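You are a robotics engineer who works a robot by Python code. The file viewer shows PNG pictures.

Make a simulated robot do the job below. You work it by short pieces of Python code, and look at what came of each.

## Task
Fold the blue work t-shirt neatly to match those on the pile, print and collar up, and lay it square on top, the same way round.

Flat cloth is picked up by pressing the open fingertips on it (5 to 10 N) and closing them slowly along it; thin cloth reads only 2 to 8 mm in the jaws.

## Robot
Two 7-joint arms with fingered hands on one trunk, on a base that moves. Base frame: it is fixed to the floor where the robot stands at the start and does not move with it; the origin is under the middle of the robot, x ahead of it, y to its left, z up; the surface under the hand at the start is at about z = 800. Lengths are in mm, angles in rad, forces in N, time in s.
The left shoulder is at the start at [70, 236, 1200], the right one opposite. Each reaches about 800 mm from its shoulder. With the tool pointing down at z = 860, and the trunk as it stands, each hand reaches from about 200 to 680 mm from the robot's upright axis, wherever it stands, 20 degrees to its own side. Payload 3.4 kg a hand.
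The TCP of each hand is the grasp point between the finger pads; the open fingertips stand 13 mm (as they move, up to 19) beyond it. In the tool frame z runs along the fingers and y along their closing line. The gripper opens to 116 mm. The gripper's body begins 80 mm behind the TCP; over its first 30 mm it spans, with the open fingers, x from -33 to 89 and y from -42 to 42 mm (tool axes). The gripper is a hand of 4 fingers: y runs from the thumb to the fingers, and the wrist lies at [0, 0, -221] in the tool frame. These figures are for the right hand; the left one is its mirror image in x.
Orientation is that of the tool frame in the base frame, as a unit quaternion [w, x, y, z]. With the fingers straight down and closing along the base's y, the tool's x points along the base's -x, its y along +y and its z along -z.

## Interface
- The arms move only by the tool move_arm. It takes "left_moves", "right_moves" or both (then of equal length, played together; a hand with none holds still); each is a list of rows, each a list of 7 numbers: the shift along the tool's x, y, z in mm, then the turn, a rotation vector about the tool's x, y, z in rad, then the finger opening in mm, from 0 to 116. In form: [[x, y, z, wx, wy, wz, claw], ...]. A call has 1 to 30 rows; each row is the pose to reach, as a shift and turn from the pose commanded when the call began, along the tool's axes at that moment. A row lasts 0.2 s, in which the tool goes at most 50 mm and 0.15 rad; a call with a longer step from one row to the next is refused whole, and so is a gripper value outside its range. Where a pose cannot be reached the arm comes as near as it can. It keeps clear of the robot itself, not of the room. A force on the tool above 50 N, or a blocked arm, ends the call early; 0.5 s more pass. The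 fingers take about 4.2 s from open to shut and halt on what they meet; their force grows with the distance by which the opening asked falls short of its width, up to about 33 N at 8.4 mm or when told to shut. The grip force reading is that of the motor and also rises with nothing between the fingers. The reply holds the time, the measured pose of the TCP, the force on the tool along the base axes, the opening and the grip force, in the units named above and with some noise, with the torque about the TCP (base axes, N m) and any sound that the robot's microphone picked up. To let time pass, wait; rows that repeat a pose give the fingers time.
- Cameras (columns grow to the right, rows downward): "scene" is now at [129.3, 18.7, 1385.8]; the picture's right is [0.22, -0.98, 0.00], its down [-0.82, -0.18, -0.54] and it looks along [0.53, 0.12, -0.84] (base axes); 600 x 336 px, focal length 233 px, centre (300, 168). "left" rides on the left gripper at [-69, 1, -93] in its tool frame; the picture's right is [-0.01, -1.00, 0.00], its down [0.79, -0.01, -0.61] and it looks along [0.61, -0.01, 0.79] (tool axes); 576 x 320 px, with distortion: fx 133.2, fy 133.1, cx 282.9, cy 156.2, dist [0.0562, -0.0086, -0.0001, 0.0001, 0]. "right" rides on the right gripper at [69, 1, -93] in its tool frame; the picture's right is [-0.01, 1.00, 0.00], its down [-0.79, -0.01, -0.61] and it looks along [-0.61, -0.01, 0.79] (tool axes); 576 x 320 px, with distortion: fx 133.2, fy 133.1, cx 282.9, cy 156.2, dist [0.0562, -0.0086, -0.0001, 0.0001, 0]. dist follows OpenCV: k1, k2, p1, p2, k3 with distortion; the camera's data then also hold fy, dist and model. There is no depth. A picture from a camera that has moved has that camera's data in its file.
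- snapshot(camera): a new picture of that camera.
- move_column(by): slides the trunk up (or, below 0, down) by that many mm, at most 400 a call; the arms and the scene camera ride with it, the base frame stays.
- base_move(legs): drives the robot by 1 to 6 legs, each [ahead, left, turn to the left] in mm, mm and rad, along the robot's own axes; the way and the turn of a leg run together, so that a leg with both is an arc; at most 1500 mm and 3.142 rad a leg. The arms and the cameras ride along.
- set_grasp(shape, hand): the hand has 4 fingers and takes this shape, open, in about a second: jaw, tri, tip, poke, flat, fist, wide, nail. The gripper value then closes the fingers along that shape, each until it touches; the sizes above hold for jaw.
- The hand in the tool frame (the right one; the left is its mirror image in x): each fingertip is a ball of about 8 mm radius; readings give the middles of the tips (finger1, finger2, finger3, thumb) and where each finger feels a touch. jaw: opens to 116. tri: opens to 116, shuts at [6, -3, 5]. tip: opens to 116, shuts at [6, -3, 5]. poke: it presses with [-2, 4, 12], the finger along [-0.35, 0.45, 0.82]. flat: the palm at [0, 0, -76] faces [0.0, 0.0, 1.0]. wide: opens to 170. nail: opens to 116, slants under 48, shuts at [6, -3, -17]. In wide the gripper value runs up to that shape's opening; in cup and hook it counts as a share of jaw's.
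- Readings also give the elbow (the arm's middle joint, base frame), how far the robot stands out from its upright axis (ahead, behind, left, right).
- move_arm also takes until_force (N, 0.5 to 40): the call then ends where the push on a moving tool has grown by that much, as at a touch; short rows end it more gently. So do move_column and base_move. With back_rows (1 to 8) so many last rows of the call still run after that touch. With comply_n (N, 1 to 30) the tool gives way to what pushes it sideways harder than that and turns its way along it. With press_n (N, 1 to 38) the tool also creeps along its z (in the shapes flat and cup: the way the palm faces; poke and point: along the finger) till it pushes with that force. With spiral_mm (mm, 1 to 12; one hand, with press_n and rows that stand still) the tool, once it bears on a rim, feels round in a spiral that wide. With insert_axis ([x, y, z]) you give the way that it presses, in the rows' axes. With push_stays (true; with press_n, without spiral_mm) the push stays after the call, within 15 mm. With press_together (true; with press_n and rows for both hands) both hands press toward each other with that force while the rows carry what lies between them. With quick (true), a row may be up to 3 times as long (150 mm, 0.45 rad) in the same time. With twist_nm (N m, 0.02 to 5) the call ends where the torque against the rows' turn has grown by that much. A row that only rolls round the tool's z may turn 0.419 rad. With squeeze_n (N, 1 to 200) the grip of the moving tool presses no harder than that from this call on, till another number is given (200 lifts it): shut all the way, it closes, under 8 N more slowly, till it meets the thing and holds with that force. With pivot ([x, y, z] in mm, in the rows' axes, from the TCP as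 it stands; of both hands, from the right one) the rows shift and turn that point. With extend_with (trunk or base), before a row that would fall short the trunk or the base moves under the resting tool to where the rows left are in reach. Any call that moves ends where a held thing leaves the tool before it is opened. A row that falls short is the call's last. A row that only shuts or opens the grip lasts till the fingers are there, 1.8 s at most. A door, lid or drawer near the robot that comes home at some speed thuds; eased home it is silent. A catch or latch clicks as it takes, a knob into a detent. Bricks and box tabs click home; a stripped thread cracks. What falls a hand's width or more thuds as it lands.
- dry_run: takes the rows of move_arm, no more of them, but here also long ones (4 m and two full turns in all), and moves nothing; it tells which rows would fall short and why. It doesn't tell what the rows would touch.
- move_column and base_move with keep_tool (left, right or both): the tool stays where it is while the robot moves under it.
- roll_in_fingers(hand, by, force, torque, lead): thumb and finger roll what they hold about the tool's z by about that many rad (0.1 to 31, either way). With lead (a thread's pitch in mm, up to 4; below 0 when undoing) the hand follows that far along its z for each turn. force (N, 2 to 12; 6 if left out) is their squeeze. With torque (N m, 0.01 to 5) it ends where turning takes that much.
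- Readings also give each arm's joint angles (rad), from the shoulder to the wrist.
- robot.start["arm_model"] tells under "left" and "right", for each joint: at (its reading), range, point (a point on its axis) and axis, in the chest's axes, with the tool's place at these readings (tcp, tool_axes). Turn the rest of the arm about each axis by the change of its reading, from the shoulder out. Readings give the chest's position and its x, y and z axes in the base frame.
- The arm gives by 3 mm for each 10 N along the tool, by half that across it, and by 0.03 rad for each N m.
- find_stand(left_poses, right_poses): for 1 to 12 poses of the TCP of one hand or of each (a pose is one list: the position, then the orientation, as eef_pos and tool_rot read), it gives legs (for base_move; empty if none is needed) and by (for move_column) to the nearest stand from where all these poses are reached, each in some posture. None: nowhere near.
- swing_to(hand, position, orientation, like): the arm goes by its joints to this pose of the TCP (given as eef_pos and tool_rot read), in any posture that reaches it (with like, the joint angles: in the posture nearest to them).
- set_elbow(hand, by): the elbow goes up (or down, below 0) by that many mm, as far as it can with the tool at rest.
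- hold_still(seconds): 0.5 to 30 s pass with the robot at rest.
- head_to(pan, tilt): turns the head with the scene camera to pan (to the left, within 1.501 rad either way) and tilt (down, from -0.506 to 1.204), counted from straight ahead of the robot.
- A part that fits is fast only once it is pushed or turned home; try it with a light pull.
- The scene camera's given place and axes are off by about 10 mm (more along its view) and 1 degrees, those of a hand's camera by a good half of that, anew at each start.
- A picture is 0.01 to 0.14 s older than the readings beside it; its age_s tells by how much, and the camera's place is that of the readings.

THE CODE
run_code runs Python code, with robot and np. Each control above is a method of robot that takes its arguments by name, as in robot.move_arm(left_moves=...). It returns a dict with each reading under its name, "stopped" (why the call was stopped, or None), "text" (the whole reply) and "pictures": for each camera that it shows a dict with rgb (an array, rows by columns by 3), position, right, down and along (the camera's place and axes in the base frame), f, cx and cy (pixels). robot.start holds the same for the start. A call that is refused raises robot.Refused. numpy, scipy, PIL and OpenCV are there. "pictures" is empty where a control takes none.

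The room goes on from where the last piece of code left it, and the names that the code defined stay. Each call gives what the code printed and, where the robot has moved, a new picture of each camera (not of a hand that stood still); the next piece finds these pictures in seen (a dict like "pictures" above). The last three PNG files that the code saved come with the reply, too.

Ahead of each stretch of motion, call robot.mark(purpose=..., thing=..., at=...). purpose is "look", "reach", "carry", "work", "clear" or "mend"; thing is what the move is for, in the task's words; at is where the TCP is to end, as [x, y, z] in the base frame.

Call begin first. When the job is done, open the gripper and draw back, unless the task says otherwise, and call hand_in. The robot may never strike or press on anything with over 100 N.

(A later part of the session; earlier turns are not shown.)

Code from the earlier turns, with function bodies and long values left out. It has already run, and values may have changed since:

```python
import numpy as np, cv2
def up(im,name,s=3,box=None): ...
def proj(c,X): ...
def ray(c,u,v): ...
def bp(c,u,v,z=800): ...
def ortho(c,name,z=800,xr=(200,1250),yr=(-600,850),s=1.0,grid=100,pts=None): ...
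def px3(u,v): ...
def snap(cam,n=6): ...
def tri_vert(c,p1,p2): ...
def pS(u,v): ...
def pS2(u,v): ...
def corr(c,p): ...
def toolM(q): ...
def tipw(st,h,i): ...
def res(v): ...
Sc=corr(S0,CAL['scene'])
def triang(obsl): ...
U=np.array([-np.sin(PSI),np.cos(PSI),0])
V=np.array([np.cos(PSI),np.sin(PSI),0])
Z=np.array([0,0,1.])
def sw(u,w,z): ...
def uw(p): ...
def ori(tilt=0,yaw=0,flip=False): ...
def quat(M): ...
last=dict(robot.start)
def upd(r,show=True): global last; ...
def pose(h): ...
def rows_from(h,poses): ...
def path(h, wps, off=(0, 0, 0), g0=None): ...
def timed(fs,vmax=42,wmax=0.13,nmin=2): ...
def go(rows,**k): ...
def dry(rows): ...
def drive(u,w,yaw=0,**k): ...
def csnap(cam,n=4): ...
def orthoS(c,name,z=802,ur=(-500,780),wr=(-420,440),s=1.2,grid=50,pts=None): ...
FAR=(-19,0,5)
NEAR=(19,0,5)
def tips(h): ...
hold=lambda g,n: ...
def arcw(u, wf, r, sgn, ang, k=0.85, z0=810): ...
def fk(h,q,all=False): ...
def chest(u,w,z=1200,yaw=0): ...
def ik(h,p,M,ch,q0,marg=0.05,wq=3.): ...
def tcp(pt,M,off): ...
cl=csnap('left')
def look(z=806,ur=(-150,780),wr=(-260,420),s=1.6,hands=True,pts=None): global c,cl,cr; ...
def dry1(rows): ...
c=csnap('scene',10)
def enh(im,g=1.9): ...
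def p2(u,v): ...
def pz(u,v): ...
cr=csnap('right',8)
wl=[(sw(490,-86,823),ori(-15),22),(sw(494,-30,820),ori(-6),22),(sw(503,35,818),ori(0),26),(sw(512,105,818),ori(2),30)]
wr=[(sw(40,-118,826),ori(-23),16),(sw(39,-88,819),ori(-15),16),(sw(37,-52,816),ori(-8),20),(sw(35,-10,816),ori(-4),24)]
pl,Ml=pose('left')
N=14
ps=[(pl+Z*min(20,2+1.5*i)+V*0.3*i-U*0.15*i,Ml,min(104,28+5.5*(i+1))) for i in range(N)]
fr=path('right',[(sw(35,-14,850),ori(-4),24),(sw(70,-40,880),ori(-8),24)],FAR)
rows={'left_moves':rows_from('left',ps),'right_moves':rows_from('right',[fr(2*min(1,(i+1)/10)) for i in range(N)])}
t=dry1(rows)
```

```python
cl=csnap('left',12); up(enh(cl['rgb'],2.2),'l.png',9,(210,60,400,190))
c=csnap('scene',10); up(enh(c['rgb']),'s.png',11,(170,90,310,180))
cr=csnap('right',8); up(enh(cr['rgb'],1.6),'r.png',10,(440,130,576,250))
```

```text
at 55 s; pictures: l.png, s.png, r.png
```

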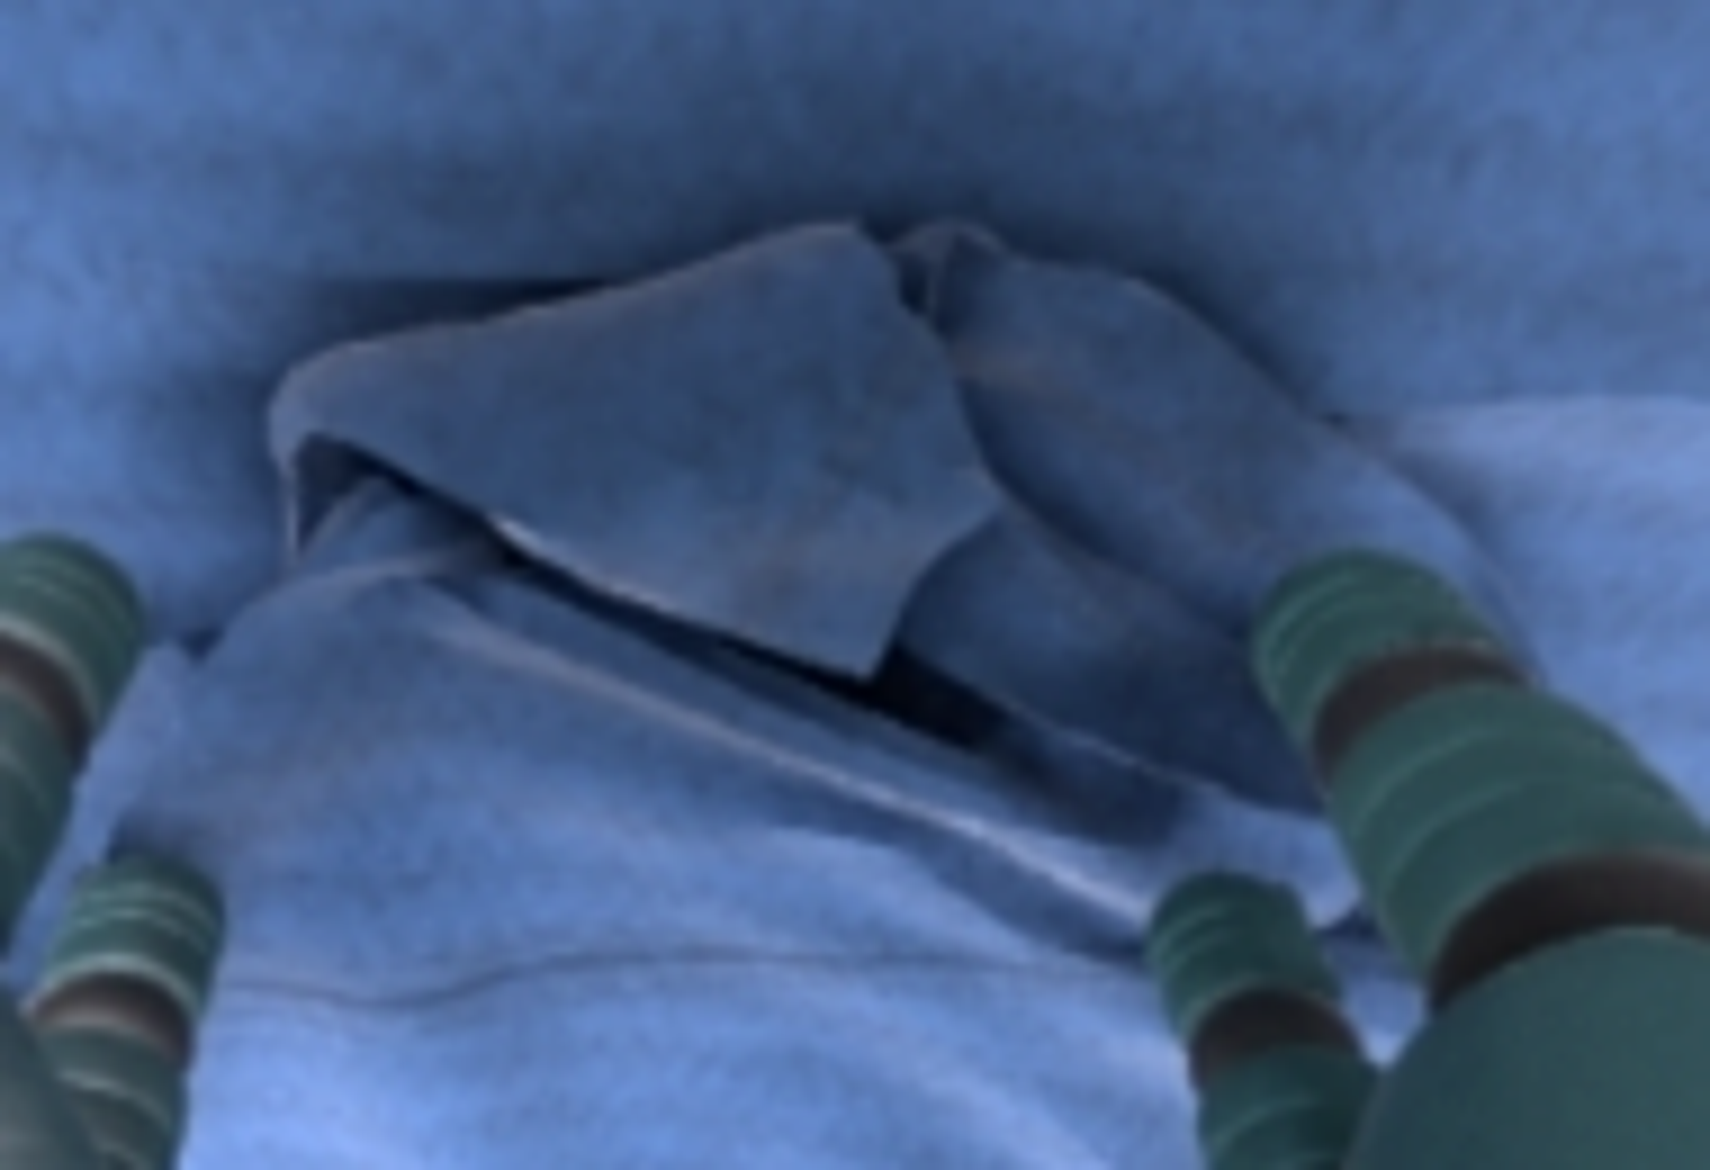

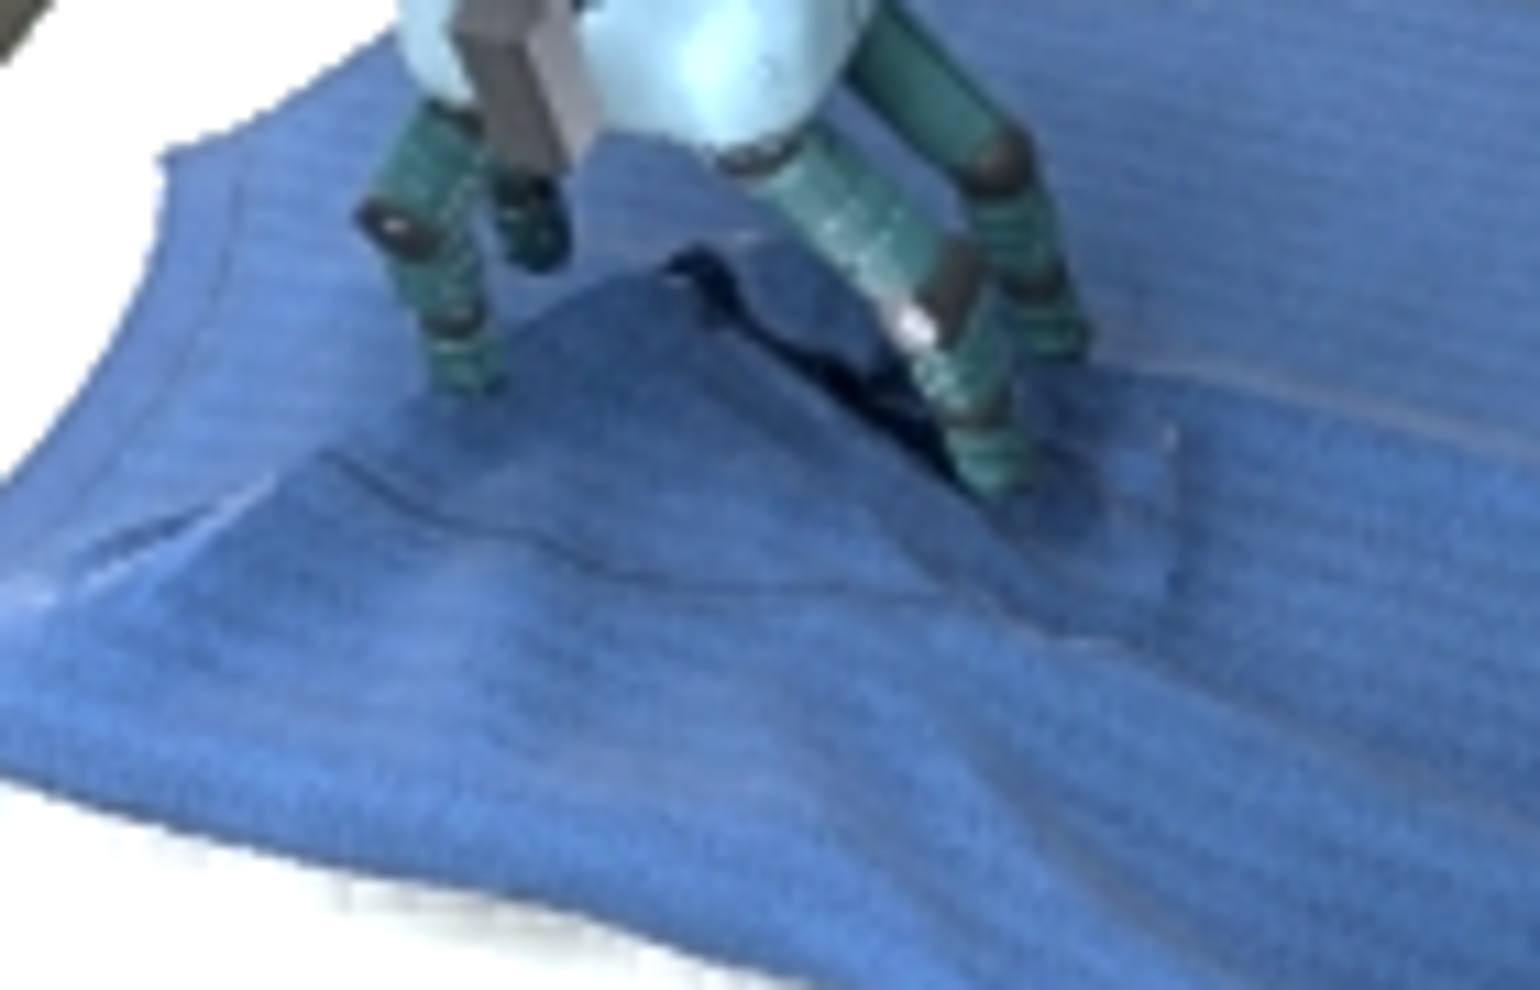

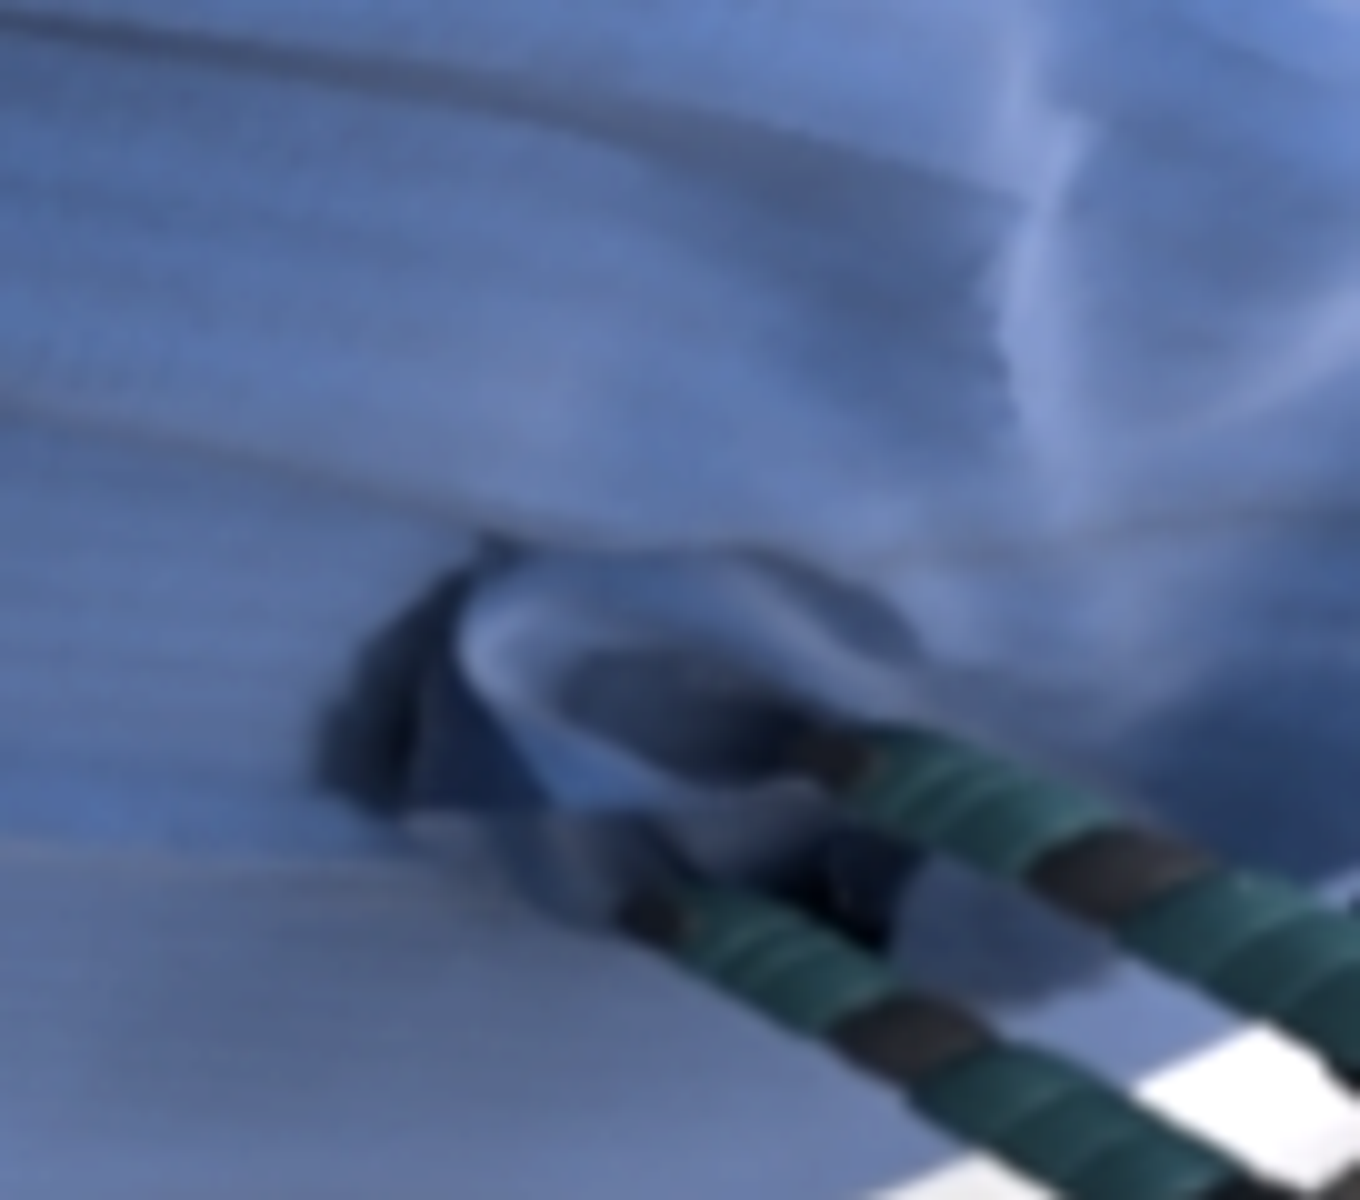

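```python
print('tip',uw(triang([(cl,((872+.5)/9-.5+210,(680+.5)/9-.5+60)),(c,((850+.5)/11-.5+170,(362+.5)/11-.5+90))])).round())
print('curl',uw(triang([(cl,((310+.5)/9-.5+210,(432+.5)/9-.5+60)),(c,((700+.5)/11-.5+170,(248+.5)/11-.5+90))])).round())
Ma=ori(35,55)
wl=[(sw(509,100,868),ori(-4),70),(sw(507,78,866),ori(-8),36),(sw(506,70,850),ori(-10),22)]
wr=[(sw(230,-60,890),ori(8,20),24),(sw(410,-30,875),ori(28,46),24),(sw(468,-14,840),Ma,24)]
fl=path('left',wl,FAR); fr=path('right',wr,NEAR)
rows=timed({'left':fl,'right':fr},vmax=30); print(len(rows['left_moves'])); dry(rows)
```

```text
tip [490.  98. 824.]
curl [540. 124. 823.]
16
{'left_moves': 16, 'right_moves': 16} every row is in reach
left fingertips at the last pose, as now bent (base frame): [[716.0, 555.0, 850.0], [679.0, 553.0, 856.0], [688.0, 433.0, 857.0], [725.0, 436.0, 850.0]]
right fingertips at the last pose, as now bent (base frame): [[621.0, 462.0, 841.0], [637.0, 489.0, 863.0], [671.0, 468.0, 863.0], [655.0, 441.0, 842.0]]
at 55 s; pictures: scene
```

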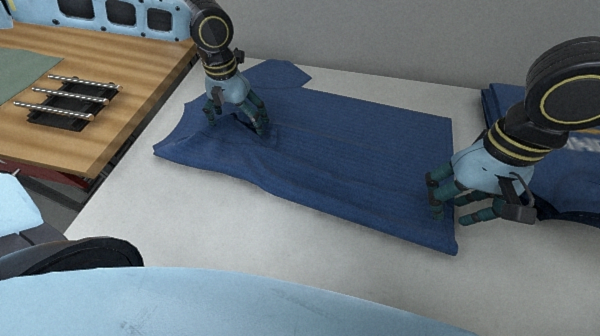

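```python
def chest_now(): return np.array(last['chest position']),np.array(last['chest axes']).T
ch=chest_now()
Mt=ori(-25); pt=tcp(sw(506,76,905),Mt,FAR)
for seed in ([1.5,.9,-1.6,1.7,1.7,-1.5,2.2],[1.5,.9,1.6,1.7,-1.7,-1.5,2.2],[1.5,.9,-1.6,1.7,-1.5,1.5,-1.],[2.,.9,-2.,1.7,2,-1.5,2.2]):
    q,e=ik('left',pt,Mt,ch,np.array(seed)); a,B,pts=fk('left',q,True); print(q.round(2),round(e,1),'elbow',uw(ch[0]+ch[1]@pts[3]).round())
q1,e=ik('left',pt,Mt,ch,np.array([1.7,.9,-1.8,1.7,2,-1.5,2.2])); q0=np.array(last['left_joint angles'])
for s in np.linspace(0,1,9):
    a,B,pts=fk('left',q0+s*(q1-q0),True); print(round(s,2),uw(ch[0]+ch[1]@a).round(),'elbow',uw(ch[0]+ch[1]@pts[3]).round(),'wrist',uw(ch[0]+ch[1]@pts[5]).round())
# bench height
print('bench corner',uw(triang([(c,px3(270,508)),(Sc,pS(385,470))])).round())
```

```text
[ 1.72  0.8  -1.63  1.48  1.96 -1.96  2.31] 0.0 elbow [ 674.  -99. 1099.]
[ 2.54 -0.35  2.52  2.23  1.27  1.    2.95] 185.4 elbow [ 419. -140. 1273.]
[ 1.72  0.8  -1.63  1.48 -1.18  1.96 -0.83] 0.0 elbow [ 674.  -99. 1099.]
[ 1.99  0.75 -2.02  1.48  2.15 -1.8   2.23] 0.0 elbow [ 665. -104. 1147.]
0.0 [509.  87. 843.] elbow [ 683. -140. 1183.] wrist [ 508.   80. 1064.]
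0.12 [633.  81. 884.] elbow [ 722. -206. 1191.] wrist [ 623.   68. 1105.]
0.25 [703.  46. 889.] elbow [ 751. -261. 1165.] wrist [ 714.   36. 1110.]
0.38 [712.  19. 866.] elbow [ 768. -287. 1116.] wrist [ 764.   15. 1081.]
0.5 [673.  15. 839.] elbow [ 771. -278. 1065.] wrist [ 765.   25. 1040.]
0.62 [610.  27. 831.] elbow [ 761. -239. 1032.] wrist [ 724.   63. 1017.]
0.75 [548.  40. 844.] elbow [ 739. -184. 1029.] wrist [ 654.  109. 1025.]
0.88 [510.  50. 872.] elbow [ 709. -132. 1062.] wrist [ 575.  142. 1063.]
1.0 [506.  61. 918.] elbow [ 671. -102. 1123.] wrist [ 506.  154. 1118.]
bench corner [ 719. -115.  864.]
at 55 s; pictures: none, as the robot has not moved
```

```python
Ms=ori(-5); ps_=tcp(sw(480,90,985),Ms,FAR)
q0,e=ik('left',ps_,Ms,ch,np.array(last['left_joint angles'])); print(q0.round(2),e)
Mt=ori(-22); pt=tcp(sw(500,76,925),Mt,FAR)
q1,e=ik('left',pt,Mt,ch,np.array([2.0,.8,-2.0,1.5,2.15,-1.8,2.2])); print(q1.round(2),e)
for s in np.linspace(0,1,9):
    a,B,pts=fk('left',q0+s*(q1-q0),True); print(round(s,2),uw(ch[0]+ch[1]@a).round(),'elbow',uw(ch[0]+ch[1]@pts[3]).round(),'wrist',uw(ch[0]+ch[1]@pts[5]).round())
rows=timed({'left':path('left',[(sw(503,103,885),ori(0),95),(sw(480,90,985),Ms,74)],FAR)},vmax=36); print(dry1(rows),len(rows['left_moves']))
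```

```text
[-0.69  2.42  0.86  1.7   2.24 -1.53  2.28] 0.03850388792291917
[ 2.03  0.77 -1.99  1.52  2.14 -1.8   2.27] 0.0049000238532227935
0.0 [480.  71. 992.] elbow [ 661. -154. 1228.] wrist [ 480.   91. 1212.]
0.12 [ 604.   63. 1022.] elbow [ 708. -225. 1226.] wrist [ 616.   66. 1243.]
0.25 [ 682.   30. 1011.] elbow [ 743. -279. 1190.] wrist [ 726.   23. 1228.]
0.38 [701.   9. 970.] elbow [ 765. -300. 1133.] wrist [7.880e+02 1.000e+00 1.173e+03]
0.5 [667.  13. 927.] elbow [ 772. -284. 1079.] wrist [ 791.   19. 1110.]
0.62 [602.  30. 904.] elbow [ 763. -238. 1047.] wrist [ 741.   65. 1073.]
0.75 [536.  43. 901.] elbow [ 740. -180. 1050.] wrist [ 657.  112. 1074.]
0.88 [497.  50. 912.] elbow [ 708. -132. 1089.] wrist [ 568.  138. 1102.]
1.0 [500.  60. 937.] elbow [ 669. -110. 1155.] wrist [ 500.  143. 1142.]
every row is in reach 6
at 55 s; pictures: scene
```

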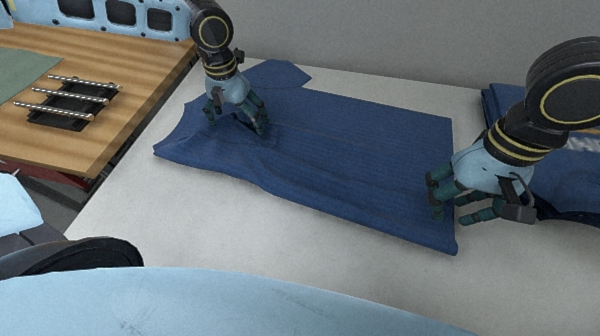

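```python
robot.mark(purpose='mend',thing='blue work t-shirt (smooth the near sleeve)',at=pt.round().tolist())
r=go(rows)
r=upd(robot.swing_to(hand='left',position=pt.tolist(),orientation=quat(Mt),like=q1.tolist()))
wl=[(sw(503,76,890),ori(-26),45),(sw(505,75,862),ori(-30),28),(sw(506,74,846),ori(-32),22)]
wr=[(sw(230,-60,890),ori(8,20),20),(sw(410,-32,875),ori(28,46),14),(sw(462,-18,838),Ma,10)]
rows=timed({'left':path('left',wl,FAR),'right':path('right',wr,NEAR)},vmax=34); print(len(rows['left_moves'])); dry(rows)
```

```text
t 56.4 stopped None base [293.3, 221.8, 0.07] chest z 1070.0
  left uwz [479.8  72.2 991.8] zax [-0.08 -0.01 -1.  ] F [-0.1, -0.1, -0.3] gap 71.2 gf 0.1 q [-0.705, 2.405, 0.895, 1.714, 2.22, -1.541, 2.307]
  right uwz [ 70.3 -58.2 887.7] zax [-0.14 -0.01 -0.99] F [0.2, 0.1, -0.7] gap 23.9 gf 0.1 q [1.958, 1.086, -1.834, 2.32, 1.883, -1.564, -0.363]
t 60.3 stopped None base [293.3, 221.8, 0.07] chest z 1070.4
  left uwz [499.4  60.4 936.9] zax [-0.37 -0.03 -0.93] F [-0.4, -0.4, 0.1] gap 74.4 gf 0.1 q [1.981, 0.787, -1.916, 1.538, 2.11, -1.824, 2.293]
  right uwz [ 70.3 -58.4 887.7] zax [-0.14 -0.01 -0.99] F [-0.1, 0.1, -0.6] gap 23.9 gf 0.1 q [1.965, 1.084, -1.841, 2.321, 1.885, -1.56, -0.365]
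15
{'left_moves': 15, 'right_moves': 15} every row is in reach
left fingertips at the last pose, as now bent (base frame): [[721.0, 542.0, 846.0], [689.0, 540.0, 866.0], [695.0, 450.0, 866.0], [727.0, 452.0, 846.0]]
right fingertips at the last pose, as now bent (base frame): [[617.0, 456.0, 839.0], [634.0, 483.0, 860.0], [668.0, 462.0, 861.0], [652.0, 435.0, 839.0]]
at 60 s; pictures: scene, left
```

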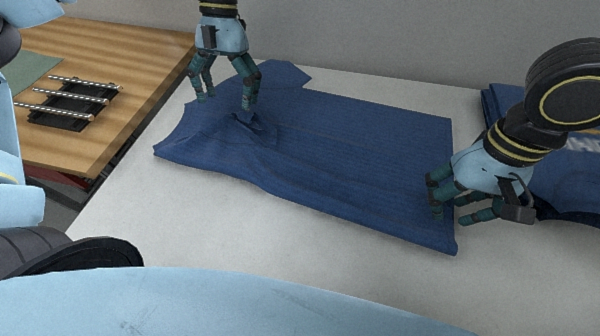

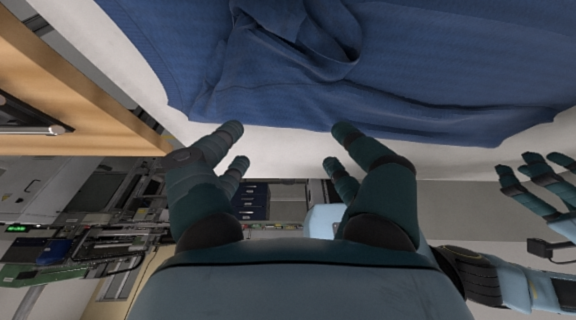

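```python
robot.mark(purpose='mend',thing='blue work t-shirt (pin the flap, smooth the near sleeve)',at=sw(472,-10,826).round().tolist())
wl=[(sw(503,76,890),ori(-26),45),(sw(505,75,862),ori(-30),28),(sw(506,74,846),ori(-32),22),(sw(506,74,836),ori(-32),22)]
wr=[(sw(230,-60,890),ori(8,20),20),(sw(410,-32,875),ori(28,46),14),(sw(461,-18,842),Ma,10),(sw(462,-18,817),Ma,10)]
rows=timed({'left':path('left',wl,FAR),'right':path('right',wr,NEAR)},vmax=34)
r=go(rows)
def press(h,n,g,rows=5,**k):
    p,M=pose(h); return go({h+'_moves':[[0,0,0,0,0,0,g]]*rows},press_n=n,insert_axis=(M.T@[0,0,-1.]).tolist(),**k)
try: r=press('right',8,10)
except robot.Refused as e: print(e)
print([uw(t).round(1).tolist() for t in tips('right')])
look()
```

```text
t 64.5 stopped None base [293.3, 221.8, 0.07] chest z 1070.1
  left uwz [507.5  60.3 850.2] zax [-0.53 -0.03 -0.85] F [0.3, -0.3, 0.1] gap 23.1 gf 0.1 q [1.768, 0.693, -1.972, 1.365, 2.094, -1.801, 2.189]
  right uwz [472.4 -11.2 832.9] zax [ 0.3   0.49 -0.82] F [1.2, 0.3, 1.0] gap 9.4 gf 0.1 q [1.777, -0.106, -1.874, 1.778, 1.105, -0.887, -0.393]
t 65.8 stopped None base [293.3, 221.8, 0.07] chest z 1070.1
  left uwz [507.5  60.2 850.2] zax [-0.53 -0.03 -0.85] F [0.3, -0.3, 0.1] gap 23.1 gf 0.1 q [1.768, 0.693, -1.972, 1.365, 2.094, -1.801, 2.189]
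  right uwz [472.6 -11.  828.5] zax [ 0.3   0.49 -0.82] F [0.8, 0.9, 3.8] gap 9.4 gf 0.1 q [1.768, -0.108, -1.883, 1.773, 1.093, -0.881, -0.389]
[[469.9, -28.9, 812.8], [495.1, -11.2, 835.6], [479.5, 10.8, 835.8], [455.1, -7.8, 813.9]]
at 66 s; pictures: scene, right, left, s.png, o1.png, h.png
```

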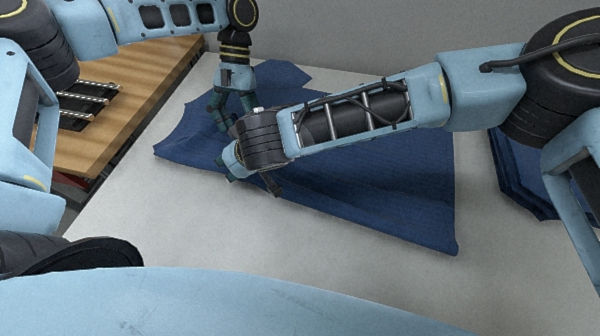

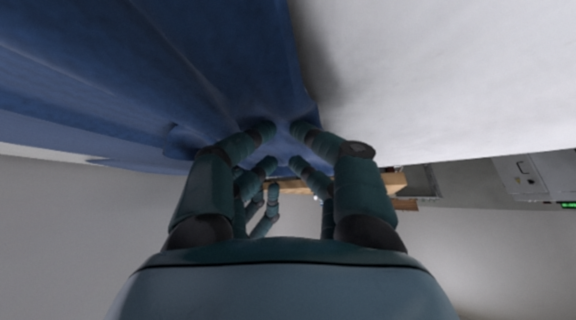

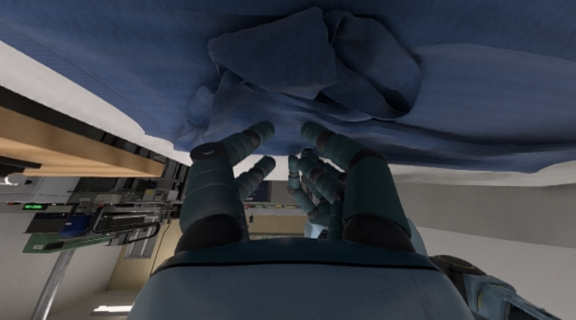

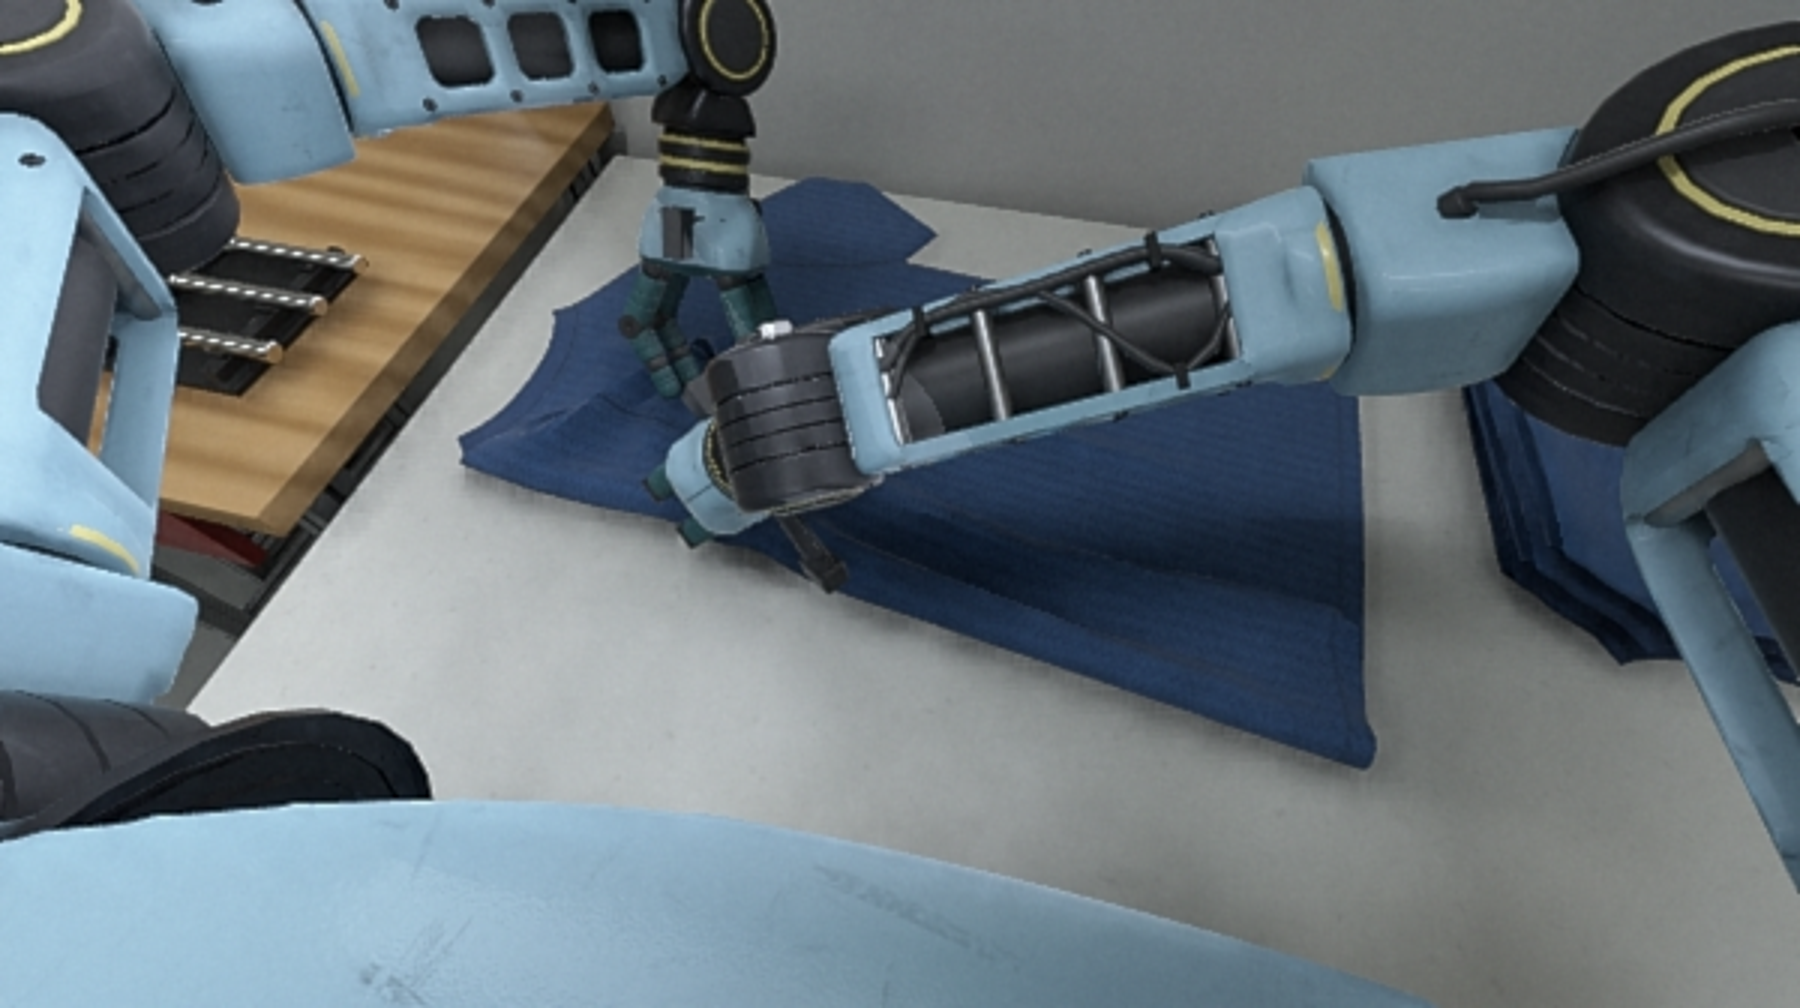

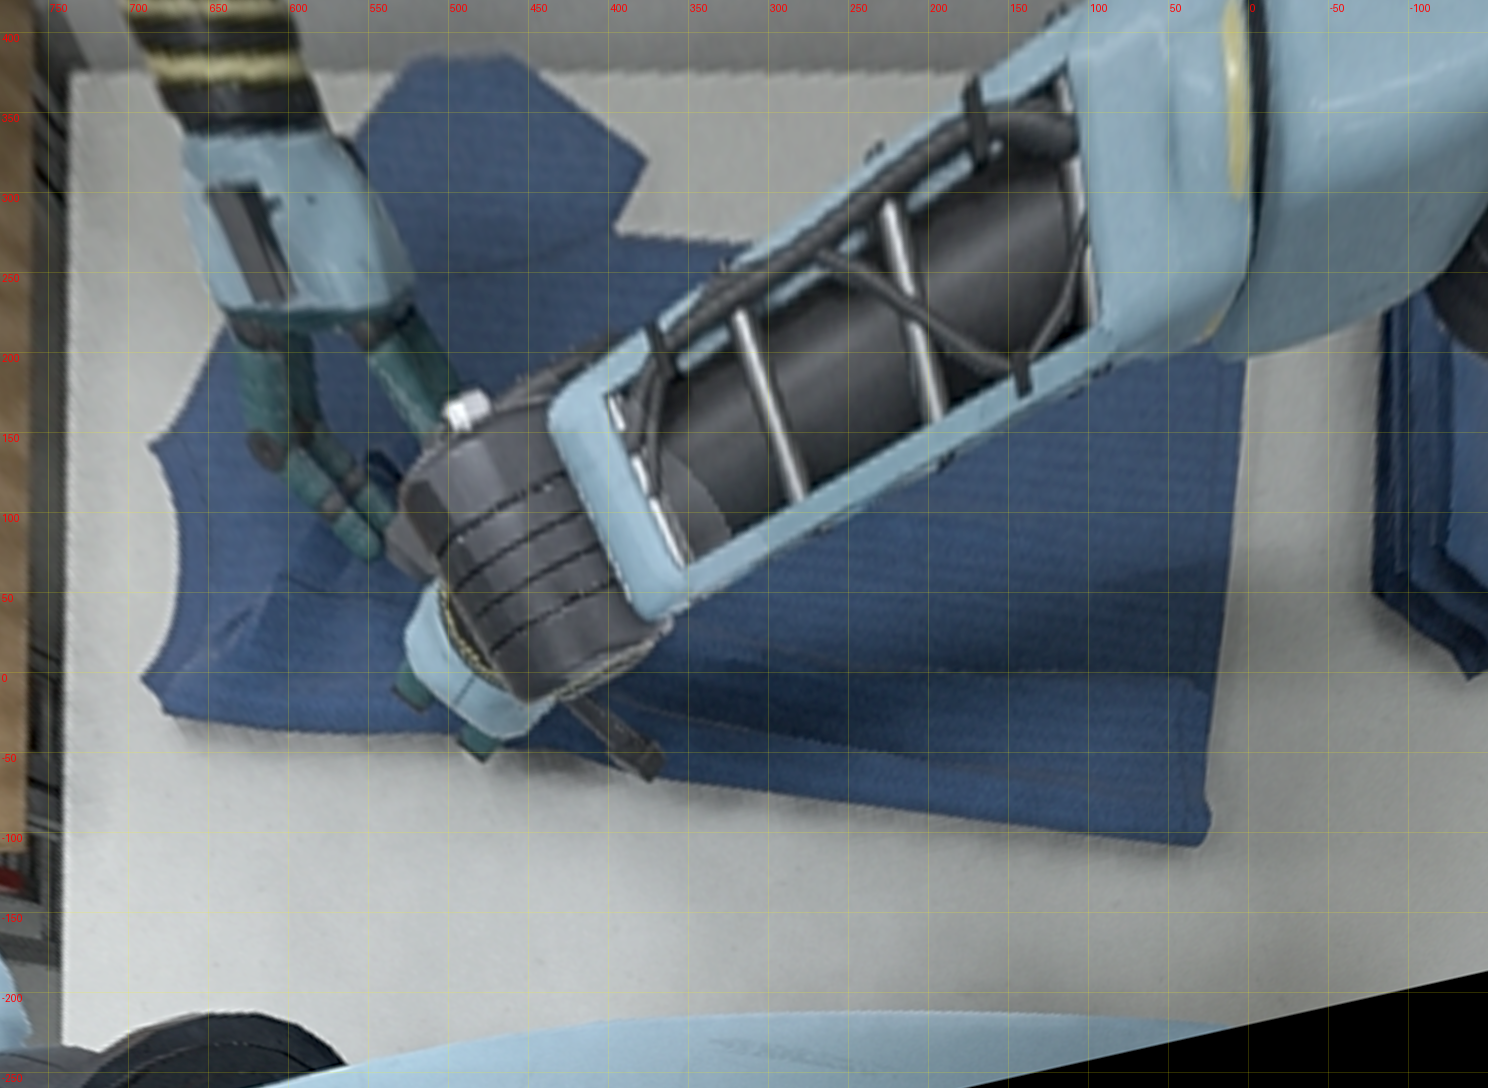

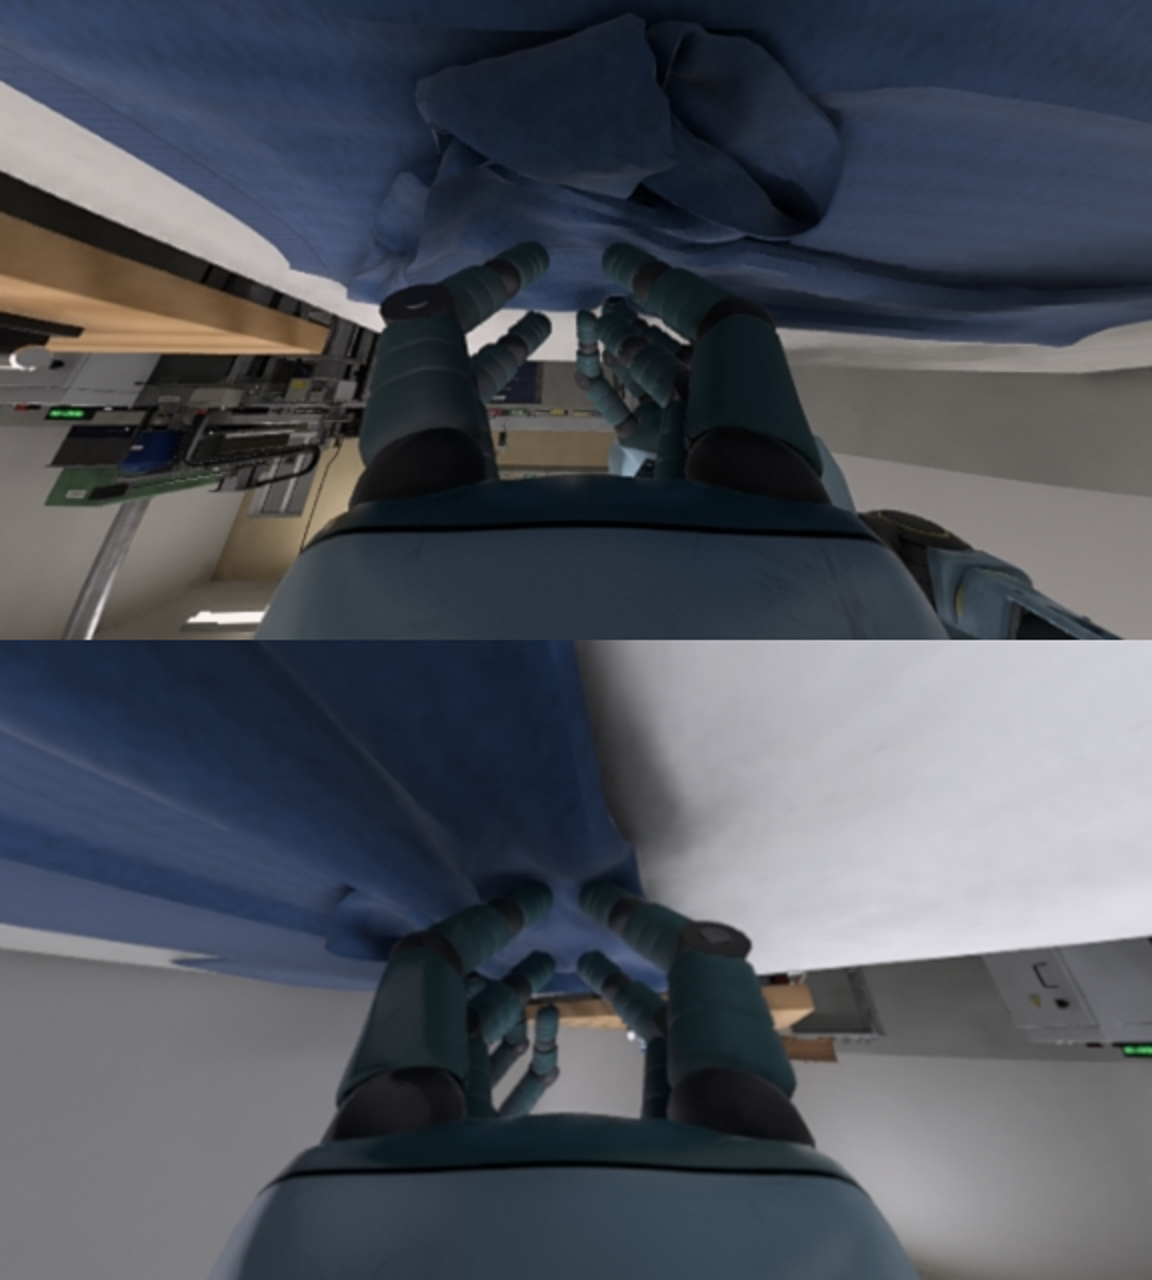

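```python
r=press('right',8,10,rows=4,push_stays=True)
wl=[(sw(507,80,821),ori(-30),22),(sw(509,110,820),ori(-22),22),(sw(513,150,823),ori(-12),22),(sw(519,195,822),ori(-4),22)]
rows=timed({'left':path('left',wl,FAR,22)},vmax=12,wmax=.06); t=dry1(rows); print(t,len(rows['left_moves']))
if t.startswith('every'):
    r=go(rows,until_force=6); look()
```

```text
t 67.0 stopped None base [293.3, 221.8, 0.07] chest z 1070.2
  left uwz [507.5  60.1 850.2] zax [-0.53 -0.03 -0.85] F [0.5, -0.2, 0.0] gap 23.1 gf 0.0 q [1.768, 0.691, -1.972, 1.363, 2.094, -1.801, 2.187]
  right uwz [472.9 -11.1 827.5] zax [ 0.3   0.49 -0.82] F [1.0, 0.9, 7.6] gap 11.4 gf 0.0 q [1.765, -0.11, -1.885, 1.77, 1.091, -0.88, -0.387]
every row is in reach 13
t 72.8 stopped None base [293.3, 221.8, 0.07] chest z 1070.9
  left uwz [518.9 176.7 828. ] zax [-0.07 -0.   -1.  ] F [-0.3, -0.4, 0.0] gap 23.1 gf 0.0 q [1.782, 0.668, -1.981, 1.274, 1.847, -1.414, 2.117]
  right uwz [473.  -11.1 827.6] zax [ 0.3   0.49 -0.82] F [0.5, 0.1, 8.3] gap 10.4 gf 0.1 q [1.763, -0.11, -1.885, 1.766, 1.094, -0.878, -0.393]
at 73 s; pictures: scene, left, s.png, o1.png, h.png
```

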